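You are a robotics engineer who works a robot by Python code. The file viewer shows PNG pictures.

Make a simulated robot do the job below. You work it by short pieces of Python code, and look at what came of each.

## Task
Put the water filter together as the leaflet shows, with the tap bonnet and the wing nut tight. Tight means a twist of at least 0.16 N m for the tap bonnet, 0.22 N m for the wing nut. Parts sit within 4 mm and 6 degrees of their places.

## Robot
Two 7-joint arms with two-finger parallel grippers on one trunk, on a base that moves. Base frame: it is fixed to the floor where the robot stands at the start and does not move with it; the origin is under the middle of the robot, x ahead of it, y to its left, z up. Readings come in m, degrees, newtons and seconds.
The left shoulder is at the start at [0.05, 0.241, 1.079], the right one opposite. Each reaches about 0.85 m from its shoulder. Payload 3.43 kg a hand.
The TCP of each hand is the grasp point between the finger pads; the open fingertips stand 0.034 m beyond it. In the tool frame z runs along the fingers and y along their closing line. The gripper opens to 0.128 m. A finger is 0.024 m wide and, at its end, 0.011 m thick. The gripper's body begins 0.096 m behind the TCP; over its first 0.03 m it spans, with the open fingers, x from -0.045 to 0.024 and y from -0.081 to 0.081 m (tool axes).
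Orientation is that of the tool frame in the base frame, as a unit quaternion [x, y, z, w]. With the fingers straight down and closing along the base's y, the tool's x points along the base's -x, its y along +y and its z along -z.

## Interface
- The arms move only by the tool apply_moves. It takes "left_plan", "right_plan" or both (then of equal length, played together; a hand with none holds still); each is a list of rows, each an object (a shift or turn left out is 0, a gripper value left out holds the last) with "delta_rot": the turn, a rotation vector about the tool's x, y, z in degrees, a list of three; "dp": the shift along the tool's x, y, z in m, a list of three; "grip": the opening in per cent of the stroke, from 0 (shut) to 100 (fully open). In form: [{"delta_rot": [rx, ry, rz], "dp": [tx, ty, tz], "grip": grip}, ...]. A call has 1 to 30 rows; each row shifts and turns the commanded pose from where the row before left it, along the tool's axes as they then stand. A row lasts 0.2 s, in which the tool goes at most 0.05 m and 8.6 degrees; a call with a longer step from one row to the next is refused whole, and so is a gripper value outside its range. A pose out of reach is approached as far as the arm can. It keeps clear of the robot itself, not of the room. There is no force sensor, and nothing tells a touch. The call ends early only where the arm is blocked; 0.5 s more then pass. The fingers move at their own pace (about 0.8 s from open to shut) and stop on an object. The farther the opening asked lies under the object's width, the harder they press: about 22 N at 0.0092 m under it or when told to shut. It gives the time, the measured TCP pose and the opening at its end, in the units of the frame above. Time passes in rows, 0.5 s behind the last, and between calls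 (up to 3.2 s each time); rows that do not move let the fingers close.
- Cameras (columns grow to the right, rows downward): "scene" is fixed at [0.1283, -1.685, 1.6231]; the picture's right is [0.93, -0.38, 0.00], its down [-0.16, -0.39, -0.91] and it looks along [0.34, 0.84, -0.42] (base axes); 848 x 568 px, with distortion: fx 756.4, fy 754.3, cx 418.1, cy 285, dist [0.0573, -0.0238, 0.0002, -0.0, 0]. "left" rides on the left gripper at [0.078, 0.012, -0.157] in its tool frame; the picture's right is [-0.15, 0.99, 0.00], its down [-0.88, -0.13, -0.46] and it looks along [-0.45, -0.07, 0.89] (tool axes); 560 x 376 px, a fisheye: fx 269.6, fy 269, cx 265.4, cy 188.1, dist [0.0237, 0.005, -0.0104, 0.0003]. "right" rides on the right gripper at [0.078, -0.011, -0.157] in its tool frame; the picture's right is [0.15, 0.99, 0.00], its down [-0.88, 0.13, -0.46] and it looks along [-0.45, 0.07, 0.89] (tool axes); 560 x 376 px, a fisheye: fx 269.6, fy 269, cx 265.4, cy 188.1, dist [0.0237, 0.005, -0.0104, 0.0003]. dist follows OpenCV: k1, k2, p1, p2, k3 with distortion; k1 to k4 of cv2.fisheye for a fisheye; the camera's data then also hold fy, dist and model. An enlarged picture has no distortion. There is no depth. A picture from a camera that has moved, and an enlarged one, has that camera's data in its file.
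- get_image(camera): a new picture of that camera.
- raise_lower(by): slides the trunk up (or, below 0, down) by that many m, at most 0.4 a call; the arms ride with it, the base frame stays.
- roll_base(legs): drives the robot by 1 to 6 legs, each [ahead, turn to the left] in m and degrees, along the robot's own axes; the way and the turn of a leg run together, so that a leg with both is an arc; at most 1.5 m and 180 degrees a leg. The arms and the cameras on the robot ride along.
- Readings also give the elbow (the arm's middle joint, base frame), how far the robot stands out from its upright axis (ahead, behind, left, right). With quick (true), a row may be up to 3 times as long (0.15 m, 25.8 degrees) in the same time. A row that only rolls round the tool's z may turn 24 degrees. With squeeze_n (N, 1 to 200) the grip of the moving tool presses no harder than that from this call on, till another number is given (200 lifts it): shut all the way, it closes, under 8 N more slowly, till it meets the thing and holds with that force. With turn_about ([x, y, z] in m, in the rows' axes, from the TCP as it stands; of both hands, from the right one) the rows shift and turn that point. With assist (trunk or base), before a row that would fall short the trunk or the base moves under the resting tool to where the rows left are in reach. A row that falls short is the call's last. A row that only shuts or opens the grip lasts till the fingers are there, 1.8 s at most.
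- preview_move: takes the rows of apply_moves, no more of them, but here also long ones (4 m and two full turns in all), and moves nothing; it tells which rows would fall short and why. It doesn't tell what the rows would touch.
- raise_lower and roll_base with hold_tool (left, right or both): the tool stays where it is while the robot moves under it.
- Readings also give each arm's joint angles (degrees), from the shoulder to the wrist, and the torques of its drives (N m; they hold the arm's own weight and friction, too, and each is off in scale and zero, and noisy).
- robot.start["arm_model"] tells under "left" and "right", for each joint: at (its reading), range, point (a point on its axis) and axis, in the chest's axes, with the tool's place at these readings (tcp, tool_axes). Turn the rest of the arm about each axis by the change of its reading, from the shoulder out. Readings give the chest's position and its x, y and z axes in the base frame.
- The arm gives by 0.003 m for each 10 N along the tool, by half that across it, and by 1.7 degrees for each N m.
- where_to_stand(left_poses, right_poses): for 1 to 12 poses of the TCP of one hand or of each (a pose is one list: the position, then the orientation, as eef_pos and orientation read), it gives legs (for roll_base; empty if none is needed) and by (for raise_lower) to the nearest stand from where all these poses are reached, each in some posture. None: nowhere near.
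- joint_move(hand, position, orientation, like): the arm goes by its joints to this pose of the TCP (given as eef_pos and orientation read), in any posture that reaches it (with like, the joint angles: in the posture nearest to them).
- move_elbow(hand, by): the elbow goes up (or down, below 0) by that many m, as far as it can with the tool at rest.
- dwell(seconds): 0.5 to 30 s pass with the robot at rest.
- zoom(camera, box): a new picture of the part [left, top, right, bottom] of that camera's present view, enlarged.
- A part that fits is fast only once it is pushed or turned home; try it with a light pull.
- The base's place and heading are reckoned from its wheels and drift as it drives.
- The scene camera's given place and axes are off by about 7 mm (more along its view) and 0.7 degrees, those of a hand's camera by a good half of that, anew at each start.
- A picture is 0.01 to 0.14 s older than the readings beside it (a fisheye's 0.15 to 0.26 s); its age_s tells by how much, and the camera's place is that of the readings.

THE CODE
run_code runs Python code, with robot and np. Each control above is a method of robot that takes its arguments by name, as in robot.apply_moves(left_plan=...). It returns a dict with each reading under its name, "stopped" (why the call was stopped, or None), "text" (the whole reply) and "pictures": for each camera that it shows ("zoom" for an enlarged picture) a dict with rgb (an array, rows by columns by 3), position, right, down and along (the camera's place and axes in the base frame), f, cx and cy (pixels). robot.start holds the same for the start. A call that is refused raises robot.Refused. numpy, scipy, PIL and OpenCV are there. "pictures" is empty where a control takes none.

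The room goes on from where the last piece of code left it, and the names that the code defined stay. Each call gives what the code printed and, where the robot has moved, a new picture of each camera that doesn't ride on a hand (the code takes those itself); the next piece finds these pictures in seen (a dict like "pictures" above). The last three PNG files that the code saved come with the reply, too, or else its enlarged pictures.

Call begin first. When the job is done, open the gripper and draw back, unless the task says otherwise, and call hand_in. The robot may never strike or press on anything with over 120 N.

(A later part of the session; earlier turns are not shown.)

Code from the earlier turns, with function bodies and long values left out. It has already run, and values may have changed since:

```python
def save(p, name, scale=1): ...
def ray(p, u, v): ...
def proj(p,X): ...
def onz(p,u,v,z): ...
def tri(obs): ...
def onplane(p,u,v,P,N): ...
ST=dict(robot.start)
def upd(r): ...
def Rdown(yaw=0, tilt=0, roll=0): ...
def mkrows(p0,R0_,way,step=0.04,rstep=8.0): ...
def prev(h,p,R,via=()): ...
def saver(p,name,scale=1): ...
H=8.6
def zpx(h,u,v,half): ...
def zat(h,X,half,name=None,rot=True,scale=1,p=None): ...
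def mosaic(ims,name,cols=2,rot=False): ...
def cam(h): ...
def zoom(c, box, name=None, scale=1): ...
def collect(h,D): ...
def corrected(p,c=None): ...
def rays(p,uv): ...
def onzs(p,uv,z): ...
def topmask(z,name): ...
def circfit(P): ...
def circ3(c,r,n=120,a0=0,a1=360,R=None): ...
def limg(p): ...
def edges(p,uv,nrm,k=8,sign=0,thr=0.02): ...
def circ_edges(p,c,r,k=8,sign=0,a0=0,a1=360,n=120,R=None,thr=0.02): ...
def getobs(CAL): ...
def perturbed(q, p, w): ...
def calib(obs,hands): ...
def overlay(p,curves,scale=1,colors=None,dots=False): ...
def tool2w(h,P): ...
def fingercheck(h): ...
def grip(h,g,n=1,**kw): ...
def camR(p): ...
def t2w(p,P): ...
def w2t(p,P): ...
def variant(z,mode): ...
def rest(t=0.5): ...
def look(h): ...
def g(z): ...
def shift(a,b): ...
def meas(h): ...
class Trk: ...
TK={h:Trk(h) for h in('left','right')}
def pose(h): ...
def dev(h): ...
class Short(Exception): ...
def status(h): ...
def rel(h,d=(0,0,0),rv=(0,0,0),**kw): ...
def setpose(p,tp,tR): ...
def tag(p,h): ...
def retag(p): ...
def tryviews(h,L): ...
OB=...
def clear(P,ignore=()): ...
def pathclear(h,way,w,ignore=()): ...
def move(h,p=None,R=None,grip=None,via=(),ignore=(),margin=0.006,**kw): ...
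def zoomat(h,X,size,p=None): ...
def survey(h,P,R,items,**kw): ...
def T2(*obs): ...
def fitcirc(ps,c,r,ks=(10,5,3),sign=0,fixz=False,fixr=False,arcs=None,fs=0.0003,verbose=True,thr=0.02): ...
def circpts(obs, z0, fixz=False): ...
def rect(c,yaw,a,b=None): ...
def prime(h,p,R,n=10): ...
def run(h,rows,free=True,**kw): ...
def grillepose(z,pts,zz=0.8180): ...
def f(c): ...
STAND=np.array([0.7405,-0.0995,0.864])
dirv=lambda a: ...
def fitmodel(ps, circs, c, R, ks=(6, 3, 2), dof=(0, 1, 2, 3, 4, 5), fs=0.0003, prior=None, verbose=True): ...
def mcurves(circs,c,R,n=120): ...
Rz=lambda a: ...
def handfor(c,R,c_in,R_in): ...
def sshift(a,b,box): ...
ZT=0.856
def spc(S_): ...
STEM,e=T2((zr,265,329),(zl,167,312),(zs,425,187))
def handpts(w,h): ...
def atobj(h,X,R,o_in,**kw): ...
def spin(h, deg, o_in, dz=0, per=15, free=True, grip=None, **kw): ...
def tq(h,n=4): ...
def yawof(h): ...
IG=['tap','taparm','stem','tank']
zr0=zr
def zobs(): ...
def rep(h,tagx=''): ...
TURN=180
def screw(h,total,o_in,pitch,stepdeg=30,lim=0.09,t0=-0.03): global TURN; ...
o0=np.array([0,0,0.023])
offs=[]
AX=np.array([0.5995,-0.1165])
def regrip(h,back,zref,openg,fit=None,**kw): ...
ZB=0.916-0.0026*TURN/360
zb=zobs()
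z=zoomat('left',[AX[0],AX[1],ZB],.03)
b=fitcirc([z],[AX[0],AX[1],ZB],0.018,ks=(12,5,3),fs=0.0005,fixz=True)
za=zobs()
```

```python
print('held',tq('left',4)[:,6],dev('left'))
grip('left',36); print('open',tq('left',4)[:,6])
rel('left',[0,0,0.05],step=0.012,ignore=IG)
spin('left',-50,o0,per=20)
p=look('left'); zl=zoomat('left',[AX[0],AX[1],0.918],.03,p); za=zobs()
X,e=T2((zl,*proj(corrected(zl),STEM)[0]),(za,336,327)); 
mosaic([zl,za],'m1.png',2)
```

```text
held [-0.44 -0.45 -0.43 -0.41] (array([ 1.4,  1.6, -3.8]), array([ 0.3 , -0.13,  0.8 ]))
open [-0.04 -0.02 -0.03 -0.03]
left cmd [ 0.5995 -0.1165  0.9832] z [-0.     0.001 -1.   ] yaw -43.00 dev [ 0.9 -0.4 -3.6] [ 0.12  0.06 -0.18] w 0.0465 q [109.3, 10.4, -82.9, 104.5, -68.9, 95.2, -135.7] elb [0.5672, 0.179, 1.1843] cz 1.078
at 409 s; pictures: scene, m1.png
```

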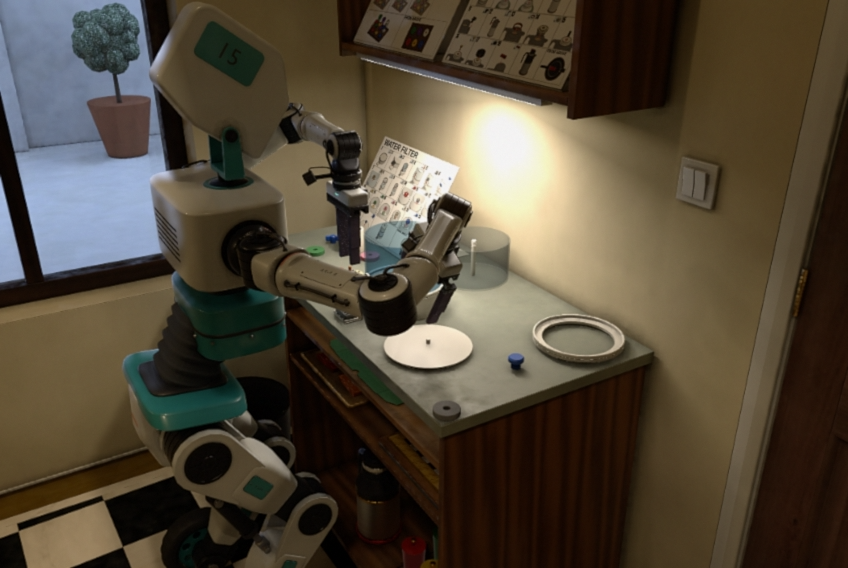

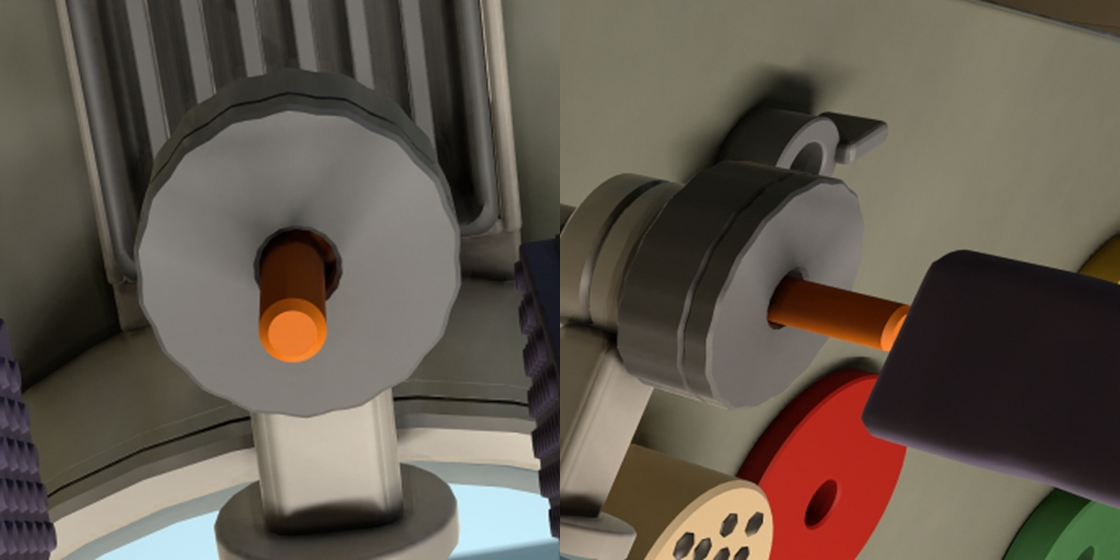

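```python
TK['left'].reset(); rel('left',[0,0,0.01],quiet=True); rel('left',[0,0.01,0],quiet=True); rel('left',[0,-0.01,0],quiet=True)
OB['tap']=[AX[0],AX[1],.018,.86,.911,0]
HD=np.array([0.6974,0.3699,0.8205]); HY=158.7
move('left',[HD[0],HD[1],0.868],Rdown(HY),grip=26,via=[([0.58,0.05,1.0],Rdown(40)),([0.66,0.33,0.96],Rdown(HY)),([HD[0],HD[1],0.92],Rdown(HY))])
p=look('left'); z=zoomat('left',HD,.032,p)
b=fitcirc([z],HD,0.009,ks=(14,6,3),fixz=True)
def wing(c,a,L=.022,t=.003): return rect(c,a,2*L,2*t)
mosaic([overlay(z,[circ3(b[:3],b[3]),wing(b[:3]-[0,0,.002],HY)],1.6)],'m1.png',1)
```

```text
left cmd [0.6981 0.3695 0.8668] z [-0.001 -0.002 -1.   ] yaw 158.63 dev [ 0.7 -0.3 -1.1] [-0.08  0.22 -0.06] w 0.0335 q [108.4, 62.3, -112.3, 79.9, -80.5, 85.8, -14.5] elb [0.4005, 0.3859, 1.1193] cz 1.0779
circle [0.6974 0.3699 0.8205 0.0088] n [91] inl 0.96 med mm 0.08
at 416 s; pictures: scene, m1.png
```

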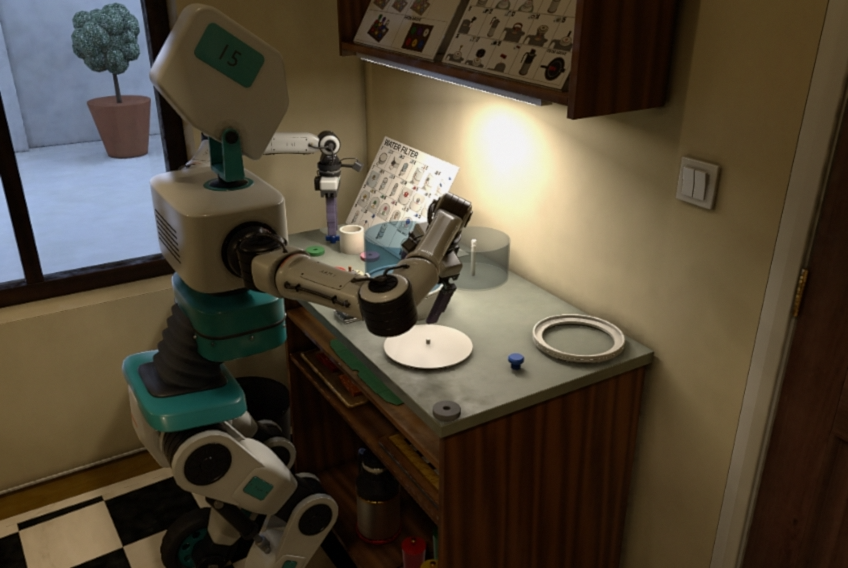

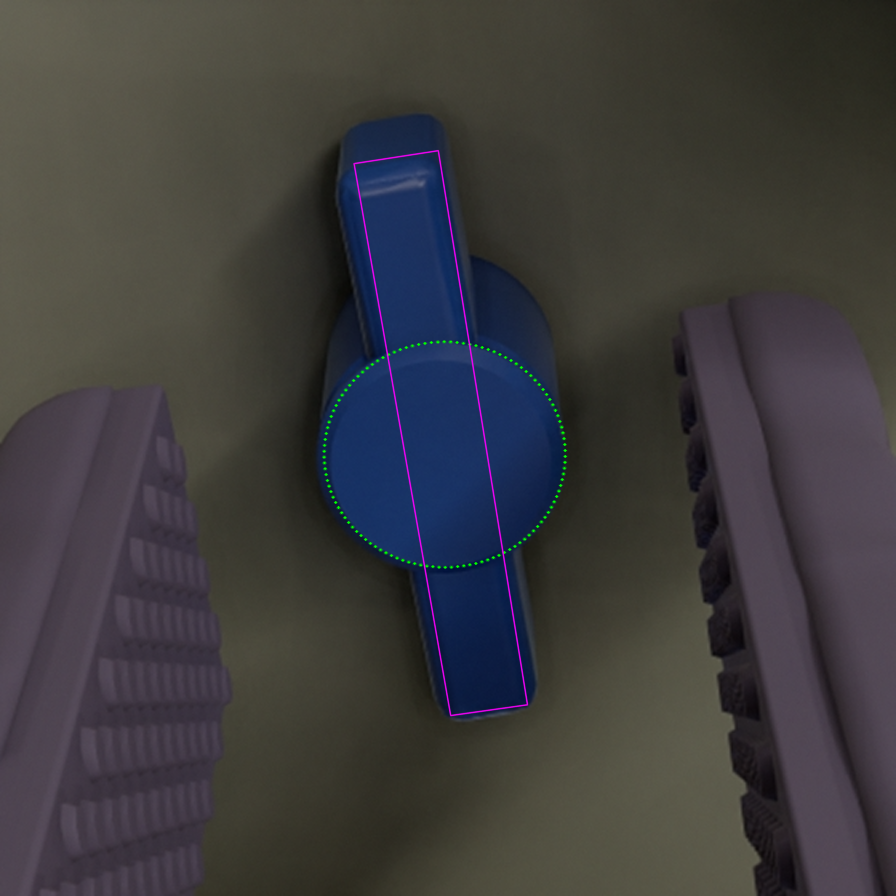

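```python
HD=np.array([0.6974,0.3699,0.8205])
move('left',[HD[0],HD[1],0.839],Rdown(HY),step=0.008,ignore=['handle','table'])
print(grip('left',0)); rest()
z0=zoomat('left',HD,.032); b=fitcirc([z0],HD,0.009,ks=(10,5,3),fixz=True); h_in=w2t(z0,b[:3]); print(h_in)
OB.pop('handle'); rel('left',[0,0,0.08],step=0.015,ignore=['table'])
STEM=np.array([0.5990,-0.1168,0.930])
atobj('left',[STEM[0],STEM[1],0.9565],Rdown(97.1),h_in,via=[([0.64,0.3,0.99],Rdown(140)),([0.58,0.03,1.0],Rdown(97.1)),([STEM[0],STEM[1],1.0],Rdown(97.1))])
p=look('left'); z1=zoomat('left',t2w(p,h_in)-[0,0,.012],.034,p); b=fitcirc([z1],t2w(z1,h_in),0.009,ks=(6,3),fixz=True); print(w2t(z1,b[:3]))
zr=zoomat('right',[AX[0],AX[1],0.93],.03)
mosaic([overlay(z0,[wing(t2w(z0,h_in)-[0,0,.002],HY)]),overlay(z1,[wing(b[:3]-[0,0,.002],97.1),circ3([AX[0],AX[1],0.9093],.018)]),zr],'m1.png',3)
```

```text
left cmd [0.6973 0.37   0.8392] z [-0.001  0.    -1.   ] yaw 158.69 dev [-0.2  0.7  1. ] [-0.19  0.24 -0.12] w 0.0335 q [105.3, 62.5, -112.8, 79.9, -81.3, 82.4, -14.7] elb [0.4013, 0.387, 1.1135] cz 1.0779
0.0173
circle [0.6975 0.37   0.8205 0.0089] n [96] inl 0.96 med mm 0.14
[0.0001 0.0001 0.0189]
left cmd [0.6973 0.3702 0.9191] z [-0.001 -0.    -1.   ] yaw 158.68 dev [-1.2  1.  -0.4] [-0.17  0.21 -0.11] w 0.0173 q [113.5, 61.6, -110.6, 78.2, -79.2, 92.6, -15.3] elb [0.3966, 0.3805, 1.1364] cz 1.0796
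left cmd [ 0.5992 -0.1168  0.9754] z [-0.  0. -1.] yaw 97.11 dev [ 0.5 -0.8  0.6] [0.07 0.07 0.02] w 0.0173 q [121.6, 10.4, -95.7, 104.9, -59.7, 83.1, -0.7] elb [0.5412, 0.1746, 1.2363] cz 1.0789
circle [ 0.5994 -0.1169  0.9566  0.0092] n [92] inl 1.0 med mm 0.07
[ 0.0001 -0.0001  0.0189]
at 424 s; pictures: scene, m1.png
```

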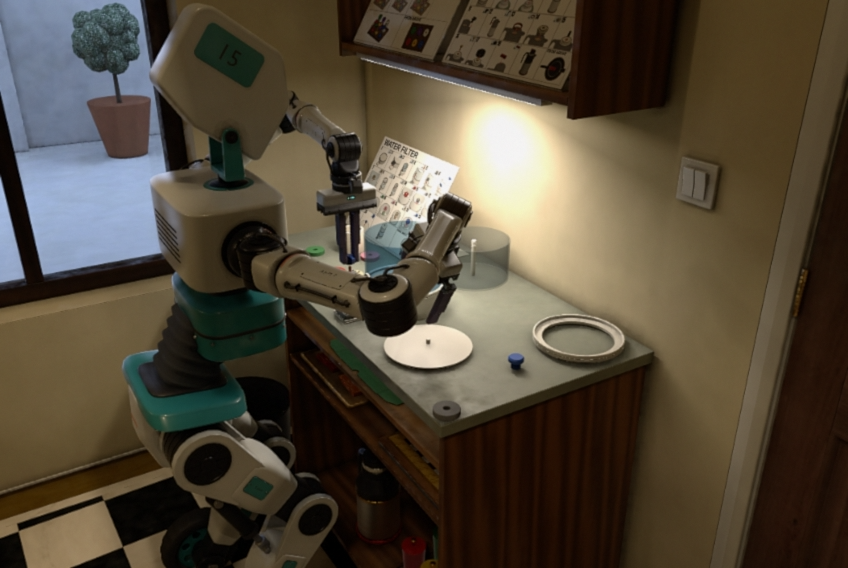

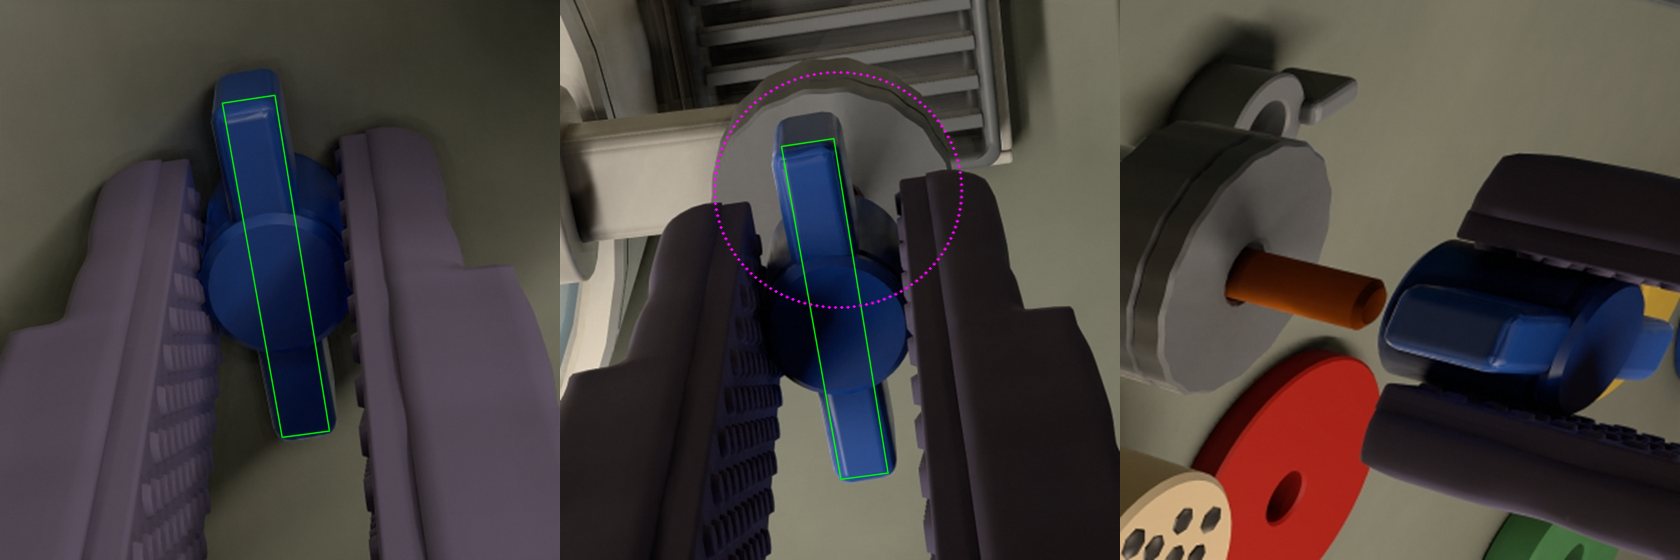

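```python
bt=fitcirc([z1],[AX[0],AX[1]+.002,0.9095],.018,ks=(8,4,3),fixz=True,fixr=True,fs=0.0005,arcs=[[(195,345)]])
st=fitcirc([zr],[0.599,-0.116,0.929],.0035,ks=(8,4),fixz=True,fixr=True)
b2=T2((z1,*proj(corrected(z1),bt[:3])[0]),(zr,128,277)); print('bonnet top centre',b2)
h2=T2((z1,*proj(corrected(z1),b[:3])[0]),(zr,482,345)); print('hub top',h2)
spin('left',90,h_in,per=15); rel('left',[0,0,.012],quiet=True)
p=look('left'); z2=zoomat('left',t2w(p,h_in)-[0,0,.02],.034,p); b=fitcirc([z2],t2w(z2,h_in),0.009,ks=(6,3),fixz=True)
bt2=fitcirc([z2],[AX[0],AX[1]+.001,0.910],.018,ks=(12,6,3),fixz=True,fixr=True,fs=0.0005,arcs=[[(97,277)]])
print(((bt2-b)[:2]*1000).round(2))
mosaic([overlay(z1,[circ3(bt[:3],.018)]),overlay(z2,[circ3(bt2[:3],.018),circ3(b[:3],b[3])]),overlay(zr,[b2[0],h2[0],circ3(b2[0],.018),circ3(h2[0],.008)])],'m1.png',3)
```

```text
circle [ 0.6008 -0.114   0.9095  0.018 ] n [44] inl 1.0 med mm 0.14
circle [ 0.6007 -0.1163  0.929   0.0035] n [117] inl 0.8 med mm 0.15
bonnet top centre (array([ 0.6008, -0.1144,  0.9107]), [0.0, 0.0])
hub top (array([ 0.5992, -0.118 ,  0.9589]), [0.0002, 0.0002])
circle [ 0.5992 -0.1171  0.9682  0.0091] n [97] inl 0.97 med mm 0.05
circle [ 0.5994 -0.1156  0.91    0.018 ] n [48] inl 1.0 med mm 0.13
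[0.18 1.53]
at 427 s; pictures: scene, m1.png
```

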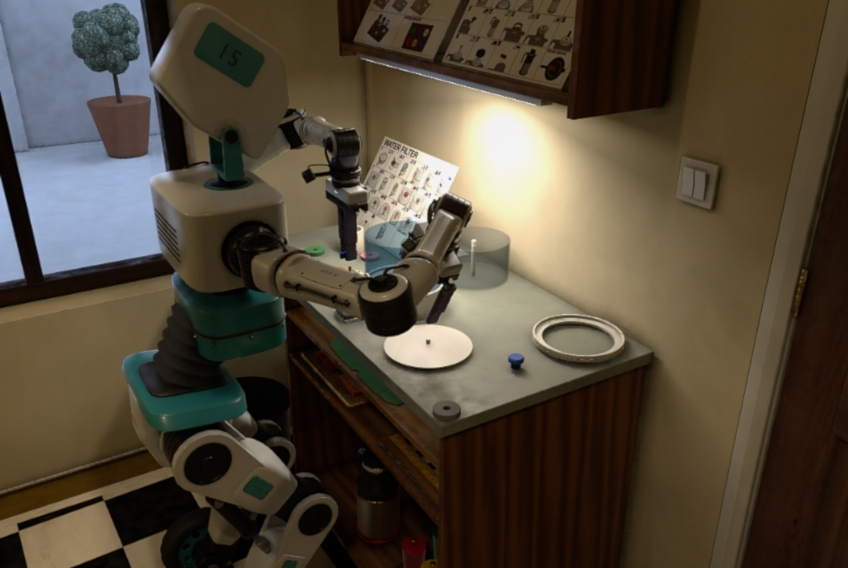

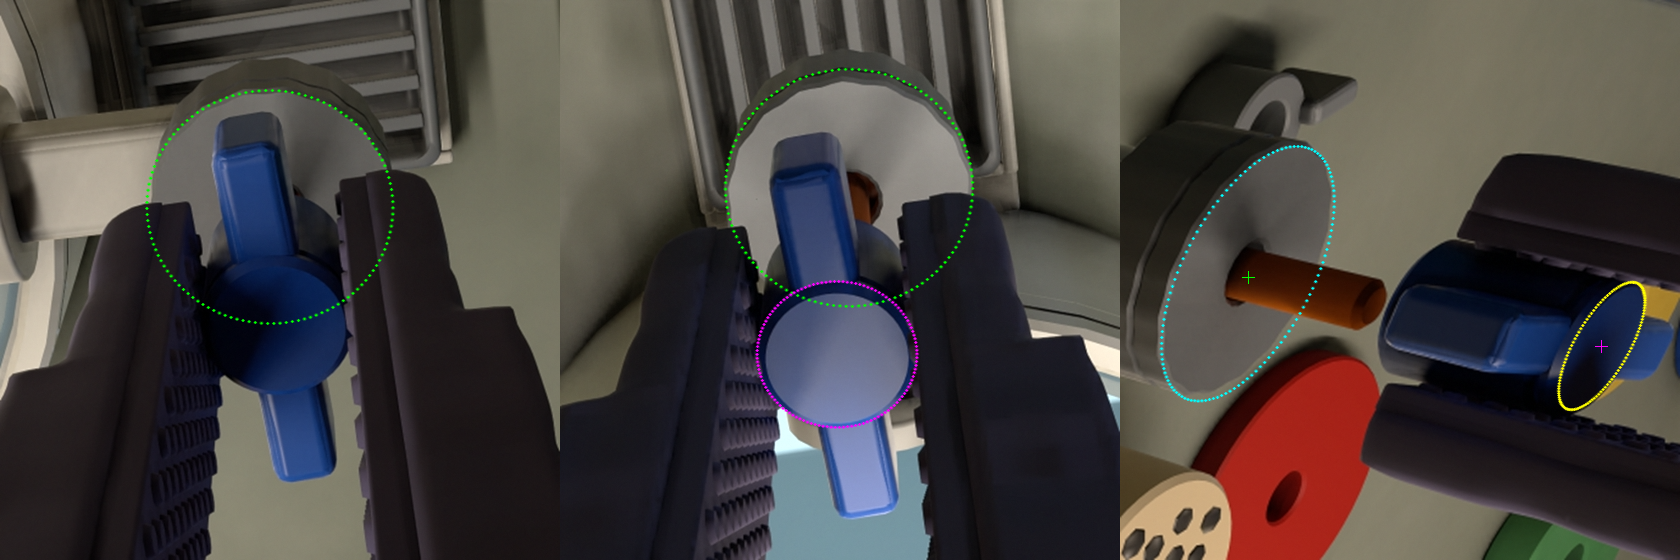

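```python
spin('left',-90,h_in,per=15)
HX=np.array([0.6006,-0.1151])
atobj('left',[HX[0],HX[1],0.9535],Rdown(97.1),h_in,step=0.006,ignore=['stem'])
p=look('left'); z1=zoomat('left',t2w(p,h_in)-[0,0,.02],.03,p); b=fitcirc([z1],t2w(z1,h_in),0.009,ks=(6,3),fixz=True)
bt=fitcirc([z1],[0.6008,-0.1143,0.910],.018,ks=(5,3),fixz=True,fixr=True,fs=0.0005,arcs=[[(195,345)]]); print(((bt-b)[:2]*1000).round(2))
zr=zoomat('right',[AX[0],AX[1],0.935],.025); zs=zoomat('scene',[AX[0],AX[1],0.93],.028)
mosaic([overlay(z1,[circ3(bt[:3],.018),circ3(b[:3],b[3])]),zr],'m1.png',2); save(zs,'m2.png')
```

```text
left cmd [ 0.6008 -0.1149  0.9724] z [ 0. -0. -1.] yaw 97.10 dev [0.9 0.1 0.2] [ 0.01 -0.15 -0.05] w 0.0173 q [121.5, 10.8, -97.0, 105.7, -60.4, 81.7, -0.9] elb [0.5426, 0.1795, 1.241] cz 1.0828
circle [ 0.6007 -0.1149  0.9535  0.0091] n [97] inl 1.0 med mm 0.07
circle [ 0.6003 -0.1143  0.91    0.018 ] n [34] inl 1.0 med mm 0.14
[-0.41  0.66]
at 430 s; pictures: scene, m1.png, m2.png
```

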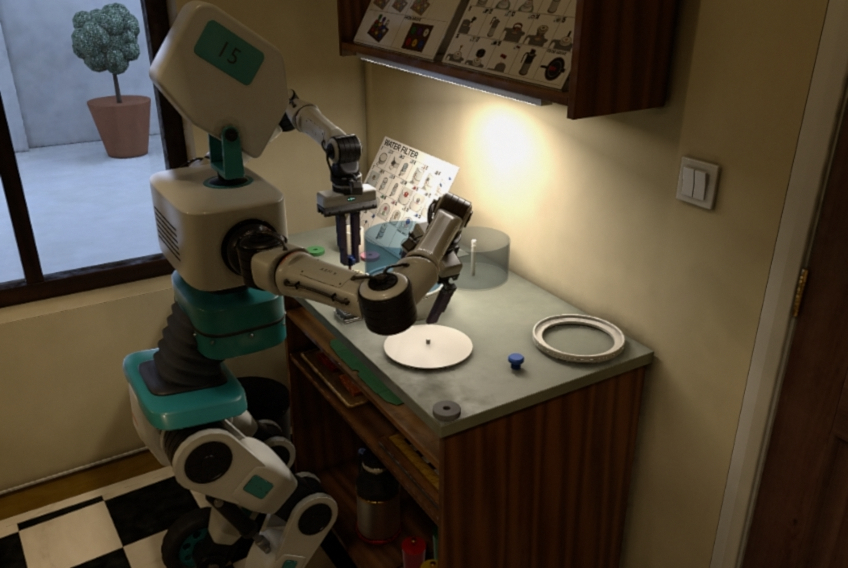

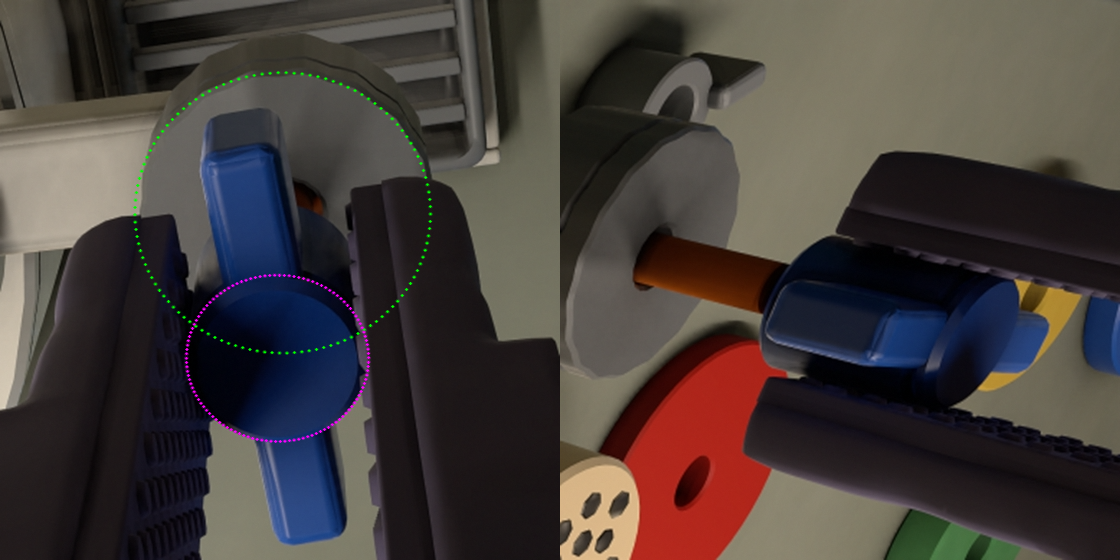

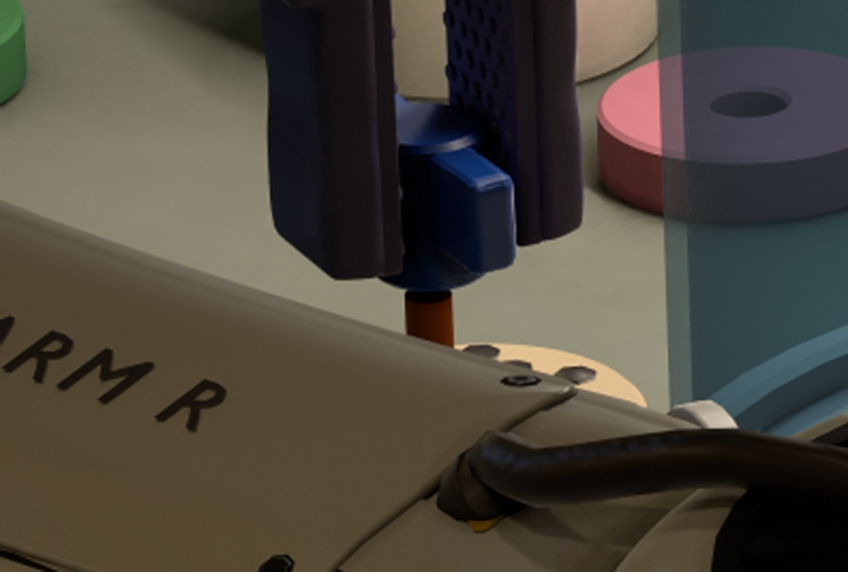

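```python
HX=np.array([0.6003,-0.1150]); Rl=Rdown(97.1)
zo=lambda: zoomat('right',[AX[0],AX[1],0.925],.03)
zprev=z00=zo(); tot=np.zeros(2); box=np.array([245,265,400,350])
def wingx(z):
    im=np.asarray(z['rgb']).astype(int); m=(im[...,2]>im[...,0]+25)&(im[...,2]>45); m[:150]=0; m[420:]=0
    xs=np.where(m.sum(0)>6)[0]; return xs.min() if len(xs) else None
for zz in (0.9505,0.948,0.945,0.942,0.939,0.9365,0.934):
    atobj('left',[HX[0],HX[1],zz],Rl,h_in,step=0.004,free=False,ignore=IG,quiet=True); rest(); z=zo()
    print(zz,dev('left')[0],'blue edge',wingx(z),'bonnet',sshift(z00,z,(40,140,130,380)),tq('left',1)[0]); ZH=zz
    if dev('left')[0][2]>3: break
mosaic([z00,z],'m1.png')
```

```text
0.9505 [ 0.4 -0.2  0. ] blue edge 251 bonnet (array([-0.2,  0.2], dtype=float32), 0.99) [ 9.63  3.3   4.83 -4.11 -0.1  -0.22 -0.03]
0.948 [ 0.8  0.4 -2. ] blue edge 226 bonnet (array([-0.3, -0.2], dtype=float32), 0.94) [ 9.57  3.08  4.9  -4.29 -0.13 -0.25 -0.04]
0.945 [-0.6  0.1 -1.2] blue edge 203 bonnet (array([-0.4, -0.4], dtype=float32), 0.86) [ 9.74  3.23  4.9  -4.12 -0.09 -0.22 -0.03]
0.942 [-0.4 -1.2 -1.6] blue edge 188 bonnet (array([-1.1,  0.8], dtype=float32), 0.79) [ 9.67  2.53  4.88 -4.   -0.11 -0.24 -0.02]
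0.939 [-0.6 -0.1 -1.2] blue edge 167 bonnet (array([-25,  25]), 0.71) [ 9.84  3.21  4.8  -3.93 -0.13 -0.23 -0.04]
0.9365 [-1.2  0.3 -0.7] blue edge 150 bonnet (array([-25,  25]), 0.66) [ 9.73  2.9   4.98 -4.1  -0.1  -0.21 -0.03]
0.934 [ 0.3  0.6 -1.1] blue edge 133 bonnet (array([-25,  25]), 0.57) [ 9.78  3.03  4.87 -3.96 -0.09 -0.21 -0.02]
at 441 s; pictures: scene, m1.png
```

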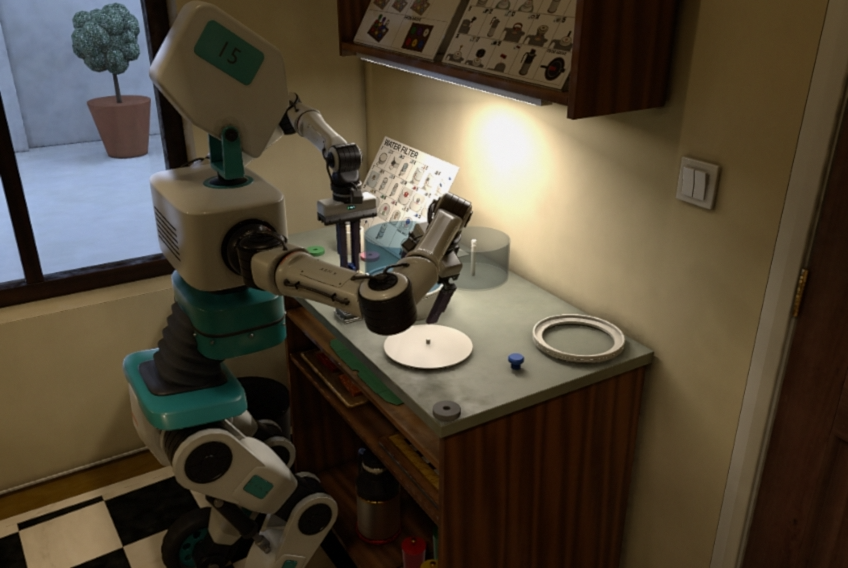

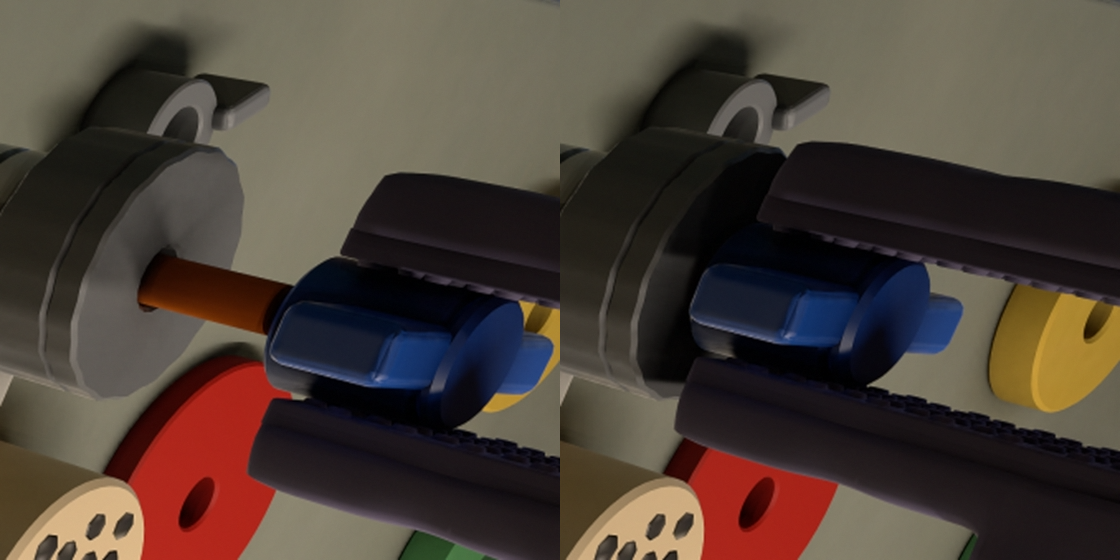

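```python
z01=zo()
def obsH(zz):
    atobj('left',[HX[0],HX[1],zz],Rl,h_in,step=0.004,free=False,ignore=IG,quiet=True); rest(); z=zo()
    print(zz,dev('left')[0],'wing',sshift(z01,z,(135,260,290,350)),'finger',sshift(z01,z,(115,355,260,450)),'bonnet',sshift(z01,z,(26,160,90,370)),tq('left',1)[0]); return z
for zz in (0.9328,0.9316,0.9304,0.9292,0.928): z=obsH(zz)
mosaic([z01,z],'m1.png')
```

```text
0.9328 [ 0.6  0.6 -1. ] wing (array([-6.9, -2.1], dtype=float32), 0.98) finger (array([-5.7, -1.2], dtype=float32), 0.89) bonnet (array([0. , 0.1], dtype=float32), 1.0) [ 9.84  2.72  4.98 -3.95 -0.13 -0.22 -0.03]
0.9316 [-0.1  0.8  0. ] wing (array([-14.2,  -4.2], dtype=float32), 0.96) finger (array([-0.9,  0.9], dtype=float32), 0.83) bonnet (array([-0. , -0.1], dtype=float32), 1.0) [ 9.77  2.88  4.91 -3.97 -0.09 -0.23 -0.02]
0.9304 [0.2 0.4 1.2] wing (array([-11. ,  -6.8], dtype=float32), 0.95) finger (array([ 0.6, -2.3], dtype=float32), 0.83) bonnet (array([-2. ,  1.3], dtype=float32), 1.0) [ 9.01  2.18  4.47 -4.   -0.56 -0.64 -0.04]
0.9292 [0.2 0.3 2.4] wing (array([-12.1,  -5.4], dtype=float32), 0.95) finger (array([-0.3, -0.8], dtype=float32), 0.83) bonnet (array([-3.8,  3.7], dtype=float32), 1.0) [ 8.32  1.48  3.26 -3.66 -0.81 -0.72 -0.06]
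0.928 [0.1 0.2 3.5] wing (array([-14.6,  -5.7], dtype=float32), 0.95) finger (array([-0.8, -0.5], dtype=float32), 0.83) bonnet (array([-5.2,  1.9], dtype=float32), 1.0) [ 7.92  1.26  2.78 -3.47 -0.91 -0.82 -0.06]
at 448 s; pictures: scene, m1.png
```

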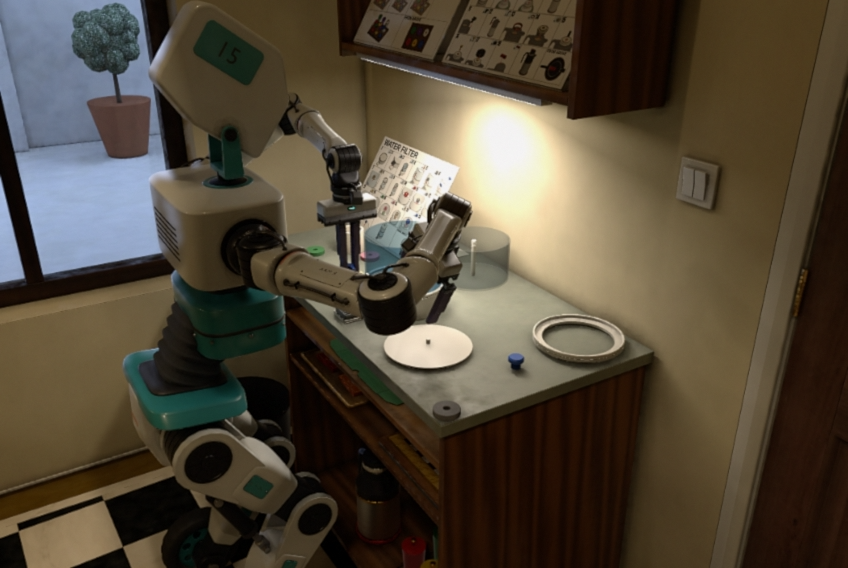

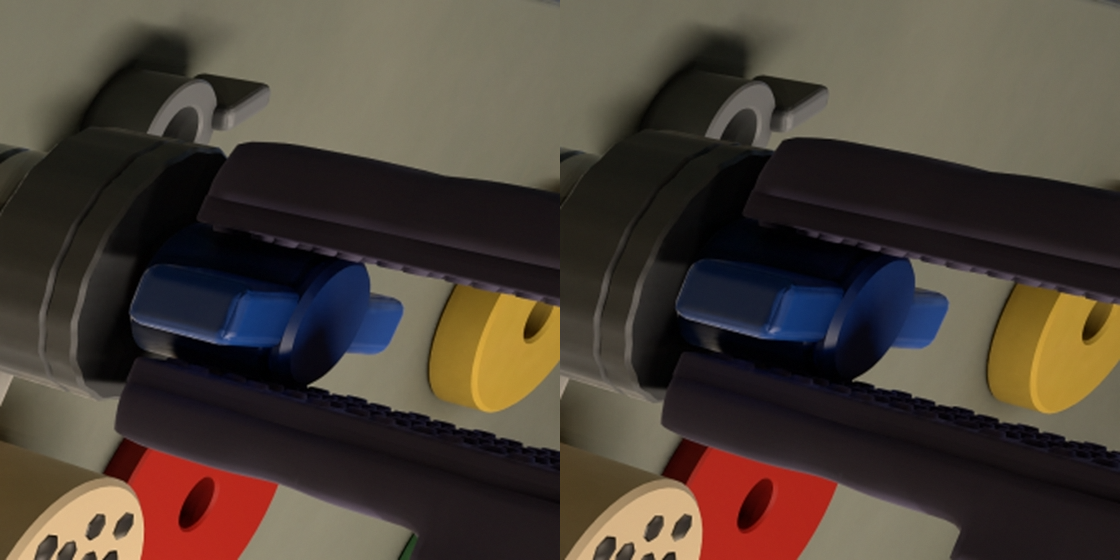

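```python
ims=[]
for zz in (0.9305,0.9317,0.9329,0.9341): ims.append(obsH(zz))
ims.append(obsH(0.9312))
mosaic(ims[1:],'m1.png')
```

```text
0.9305 [0.3 0.1 1.1] wing (array([-14.,  -6.], dtype=float32), 0.95) finger (array([-0.8, -1.1], dtype=float32), 0.83) bonnet (array([-5.,  2.], dtype=float32), 1.0) [ 8.78  1.93  3.83 -3.79 -0.76 -0.66 -0.1 ]
0.9317 [0.4 0.1 0. ] wing (array([-14.1,  -5.6], dtype=float32), 0.95) finger (array([-0.9, -0.8], dtype=float32), 0.83) bonnet (array([-5. ,  2.6], dtype=float32), 1.0) [ 9.4   2.36  4.28 -4.36 -0.85 -0.62 -0.11]
0.9329 [ 0.7  0.  -1.2] wing (array([-14.5,  -4.6], dtype=float32), 0.95) finger (array([-1.4,  0.2], dtype=float32), 0.83) bonnet (array([-5.2,  2.8], dtype=float32), 1.0) [10.56  2.77  5.5  -5.2  -0.74 -0.56 -0.06]
0.9341 [ 0.3  0.9 -1.9] wing (array([-9.5, -0. ], dtype=float32), 0.93) finger (array([-2.3,  2.3], dtype=float32), 0.85) bonnet (array([-1.1,  7.6], dtype=float32), 1.0) [10.18  3.31  5.53 -4.3  -0.22 -0.28 -0.06]
0.9312 [0.  0.9 0.2] wing (array([-14.8,  -0.9], dtype=float32), 0.95) finger (array([-2.5,  3.2], dtype=float32), 0.83) bonnet (array([-5.8,  7.3], dtype=float32), 1.0) [ 9.14  2.26  4.29 -3.76 -0.36 -0.44 -0.05]
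at 455 s; pictures: scene, m1.png
```

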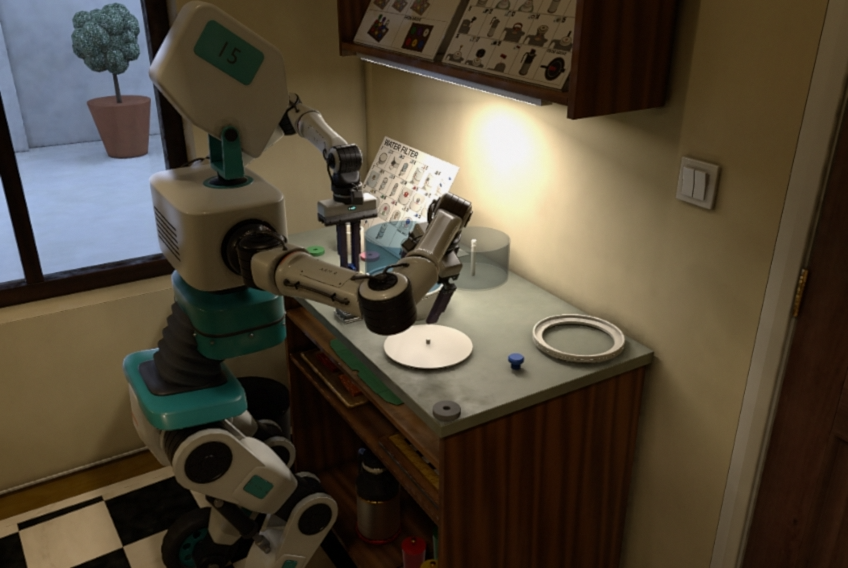

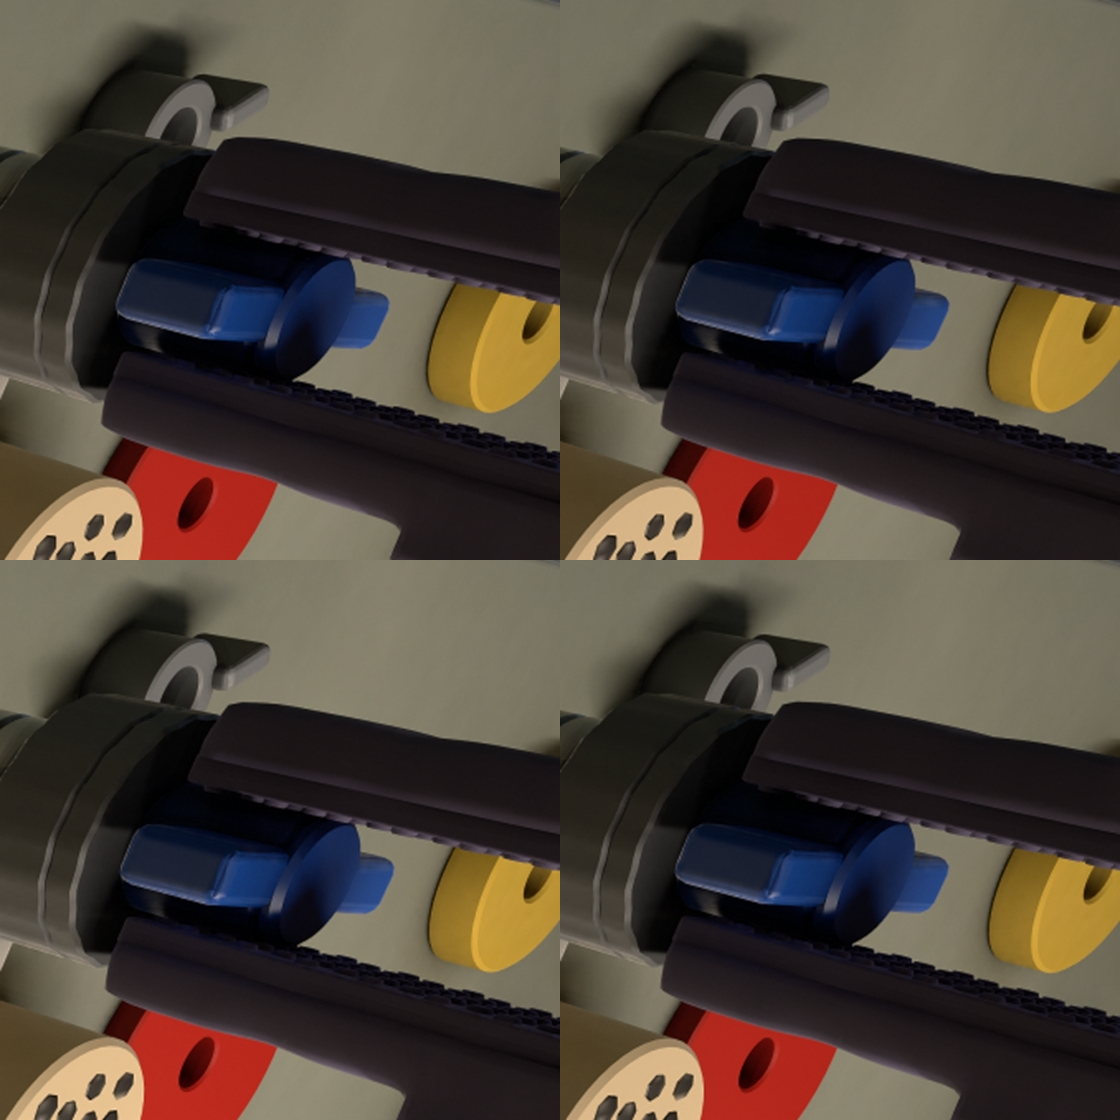

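```python
grip('left',26); rel('left',[0,0,0.09],step=0.015,ignore=IG); grip('left',70)
OB['tap']=[AX[0],AX[1],.023,.86,.933,0]; OB.pop('stem')
move('left',[0.66,-0.07,1.04],Rdown(H))
p=look('left'); zt=zoomat('left',[AX[0],AX[1],0.92],.05,p); zi=zoomat('left',[STAND[0],STAND[1],.88],.12,p); zst=zoomat('left',[.652,.038,.83],.04,p)
b=fitcirc([zt],[.6,-.116,0.9316],0.009,ks=(12,5,3),fixz=True); ci=fitcirc([zi],[STAND[0],STAND[1],ZT+.0085],.0319,ks=(4,2),fixz=True,sign=-1)
print('tank yaw',np.degrees(np.arctan2(*(ci[:3]-b[:3])[[1,0]])))
zr2=zoomat('right',[STAND[0],STAND[1],.865],.05)
move('left',[0.655,0.04,0.93],Rdown(H),via=[([0.60,0.03,1.04],Rdown(H)),([0.60,0.06,0.96],Rdown(H))],margin=0.003)
p=look('left'); zst2=zoomat('left',[.652,.038,.83],.04,p); zbk=zoomat('left',[.72,.06,.81],.04,p)
mosaic([overlay(zt,[wing(b[:3]-[0,0,.002],97.1)]),zi,zr2,zst,zst2,zbk],'m1.png',3)
```

```text
left cmd [ 0.6004 -0.1149  1.04  ] z [ 0.  0. -1.] yaw 97.11 dev [ 0.2 -0.4 -0.7] [-0.    0.    0.11] w 0.0331 q [126.3, 10.9, -91.7, 99.0, -54.0, 89.8, -4.0] elb [0.527, 0.1772, 1.2627] cz 1.0836
left cmd [ 0.6599 -0.0701  1.04  ] z [-0.  0. -1.] yaw 8.60 dev [-0.8 -1.   0.1] [-0.02  0.22  0.01] w 0.0891 q [112.8, 14.7, -82.0, 91.3, -66.8, 102.6, -99.4] elb [0.5522, 0.2011, 1.203] cz 1.0821
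circle [ 0.6012 -0.1148  0.9316  0.0087] n [108] inl 0.88 med mm 0.11
circle [ 0.7424 -0.1014  0.8645  0.032 ] n [120] inl 0.88 med mm 0.11
tank yaw 5.445047157505448
left cmd [0.655  0.0401 0.93  ] z [-0.  0. -1.] yaw 8.60 dev [ 0.   1.  -0.4] [0.1  0.11 0.  ] w 0.0891 q [104.6, 36.2, -91.5, 109.7, -76.5, 92.9, -106.4] elb [0.5099, 0.3018, 1.1453] cz 1.0811
at 464 s; pictures: scene, m1.png
```

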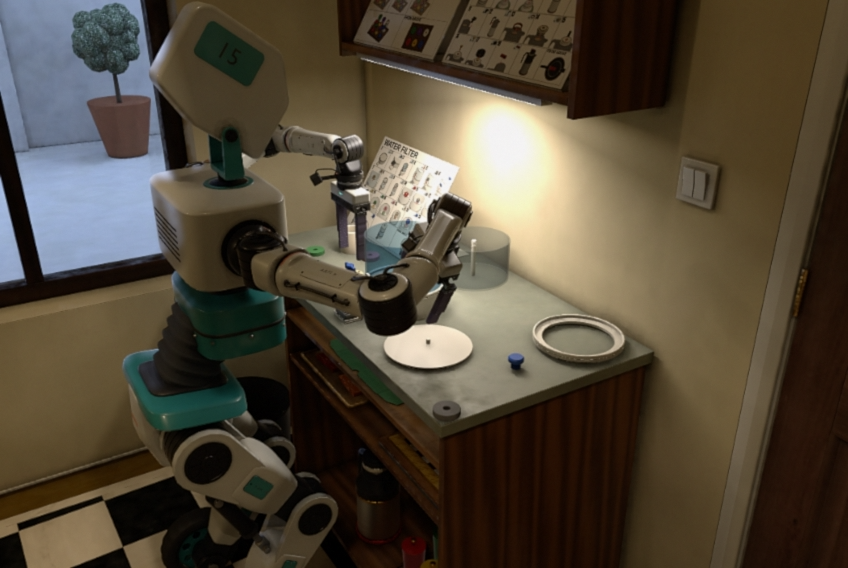

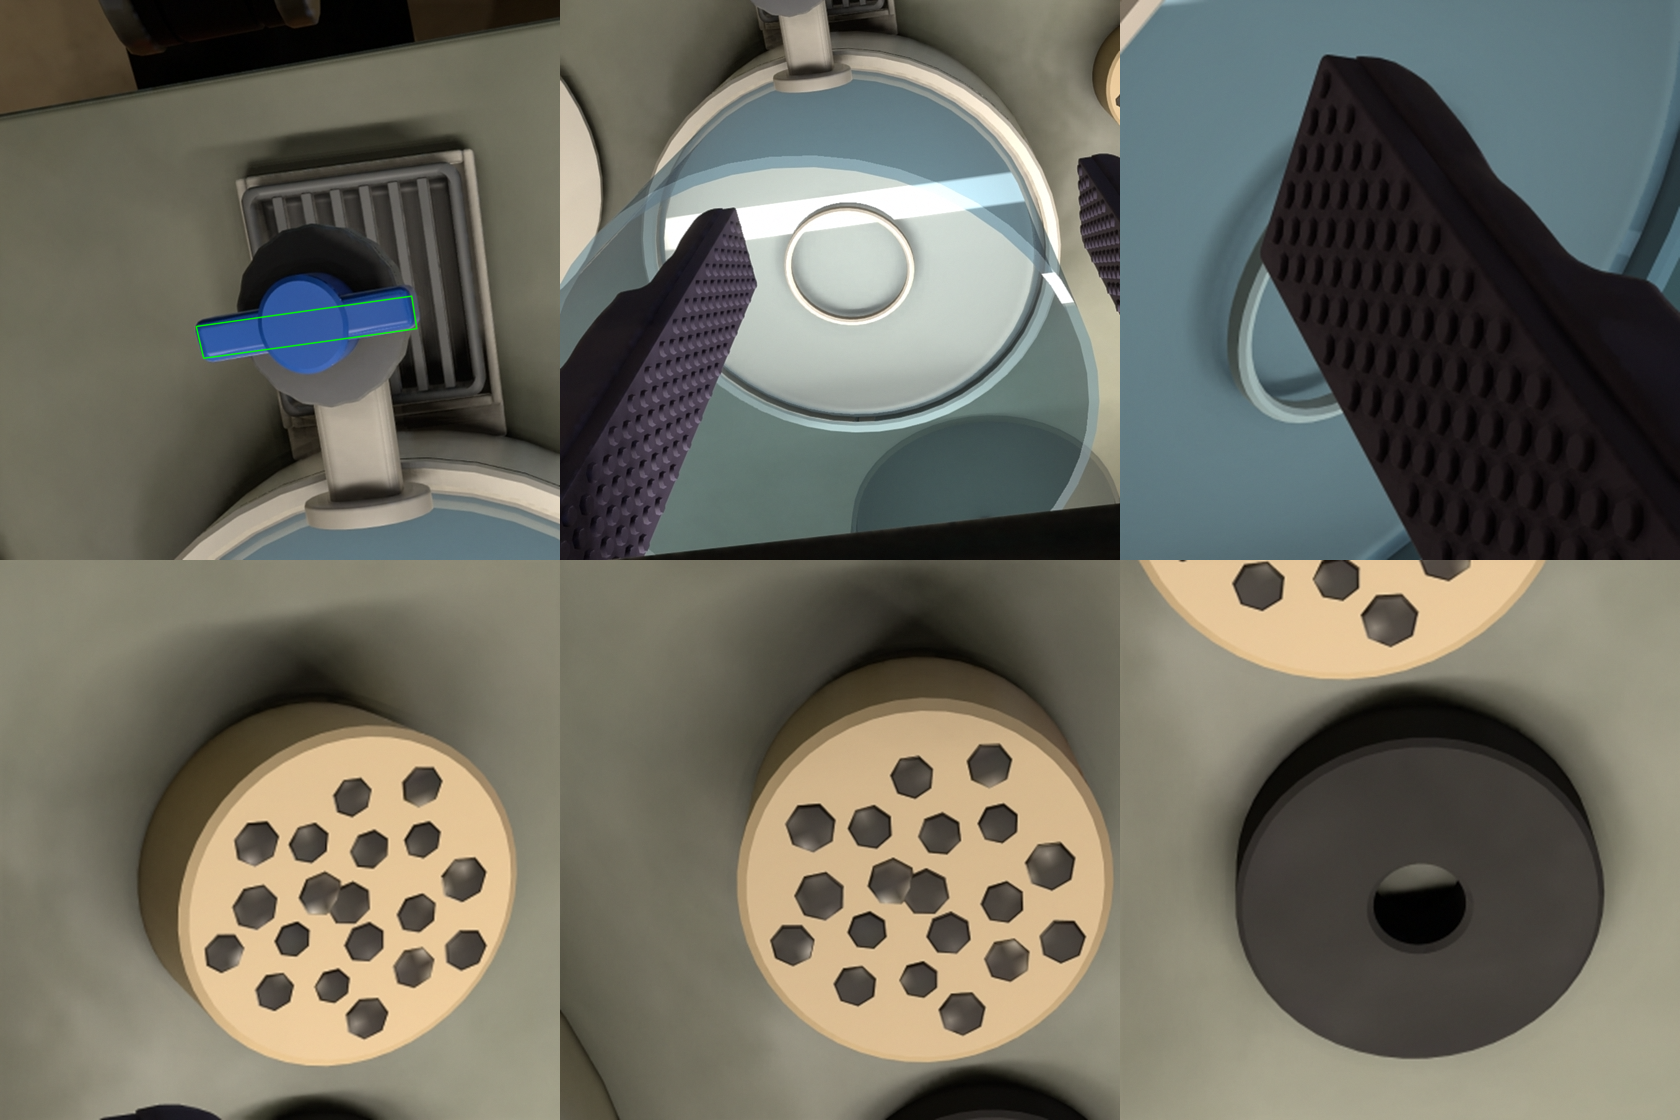

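```python
cs=fitcirc([zi],STAND,.1024,ks=(4,3,2),fixz=True); print('tank - stand',((ci-cs)[:2]*1000).round(1))
tc=onzs(corrected(zt),[(237,181),(473,149),(505,403)],0.8075); print(tc, 'tray yaw',np.degrees(np.arctan2(*(tc[2]-tc[1])[[1,0]])),np.degrees(np.arctan2(*(tc[1]-tc[0])[[1,0]]))-90)
tcen=(tc[0]+tc[2])/2; print('tray centre',tcen,'stand yaw',np.degrees(np.arctan2(*(cs[:3]-tcen)[[1,0]])))
X,e=T2((zst,292,379),(zst2,307,370)); print(X,e)
STN=fitcirc([zst,zst2],[X[0]-.008,X[1]+.008,X[2]-.0015],0.028,ks=(40,20,8,3),fixz=True)
BK=fitcirc([zbk],[.72,.06,.8118],.0269,ks=(30,12,5,3),fixz=True)
mosaic([overlay(zi,[circ3(cs[:3],cs[3]),circ3([ci[0],ci[1],.856],.0945)]),overlay(zst2,[circ3(STN[:3],STN[3])]),overlay(zbk,[circ3(BK[:3],BK[3])])],'m1.png',3)
```

```text
circle [ 0.742  -0.1002  0.864   0.1021] n [95] inl 0.83 med mm 0.11
tank - stand [ 0.4 -1.2]
[[ 0.571  -0.1526  0.8075]
 [ 0.5634 -0.0858  0.8075]
 [ 0.6304 -0.0778  0.8075]] tray yaw 6.82406975182589 6.52617441363175
tray centre [ 0.6007 -0.1152  0.8075] stand yaw 6.059299178663153
[0.6638 0.0424 0.8337] [0.0009, 0.0009]
circle [0.658  0.0507 0.8322 0.0272] n [59, 93] inl 0.87 med mm 0.13
circle [0.7242 0.0618 0.8118 0.0269] n [48] inl 0.85 med mm 0.1
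at 464 s; pictures: m1.png
```

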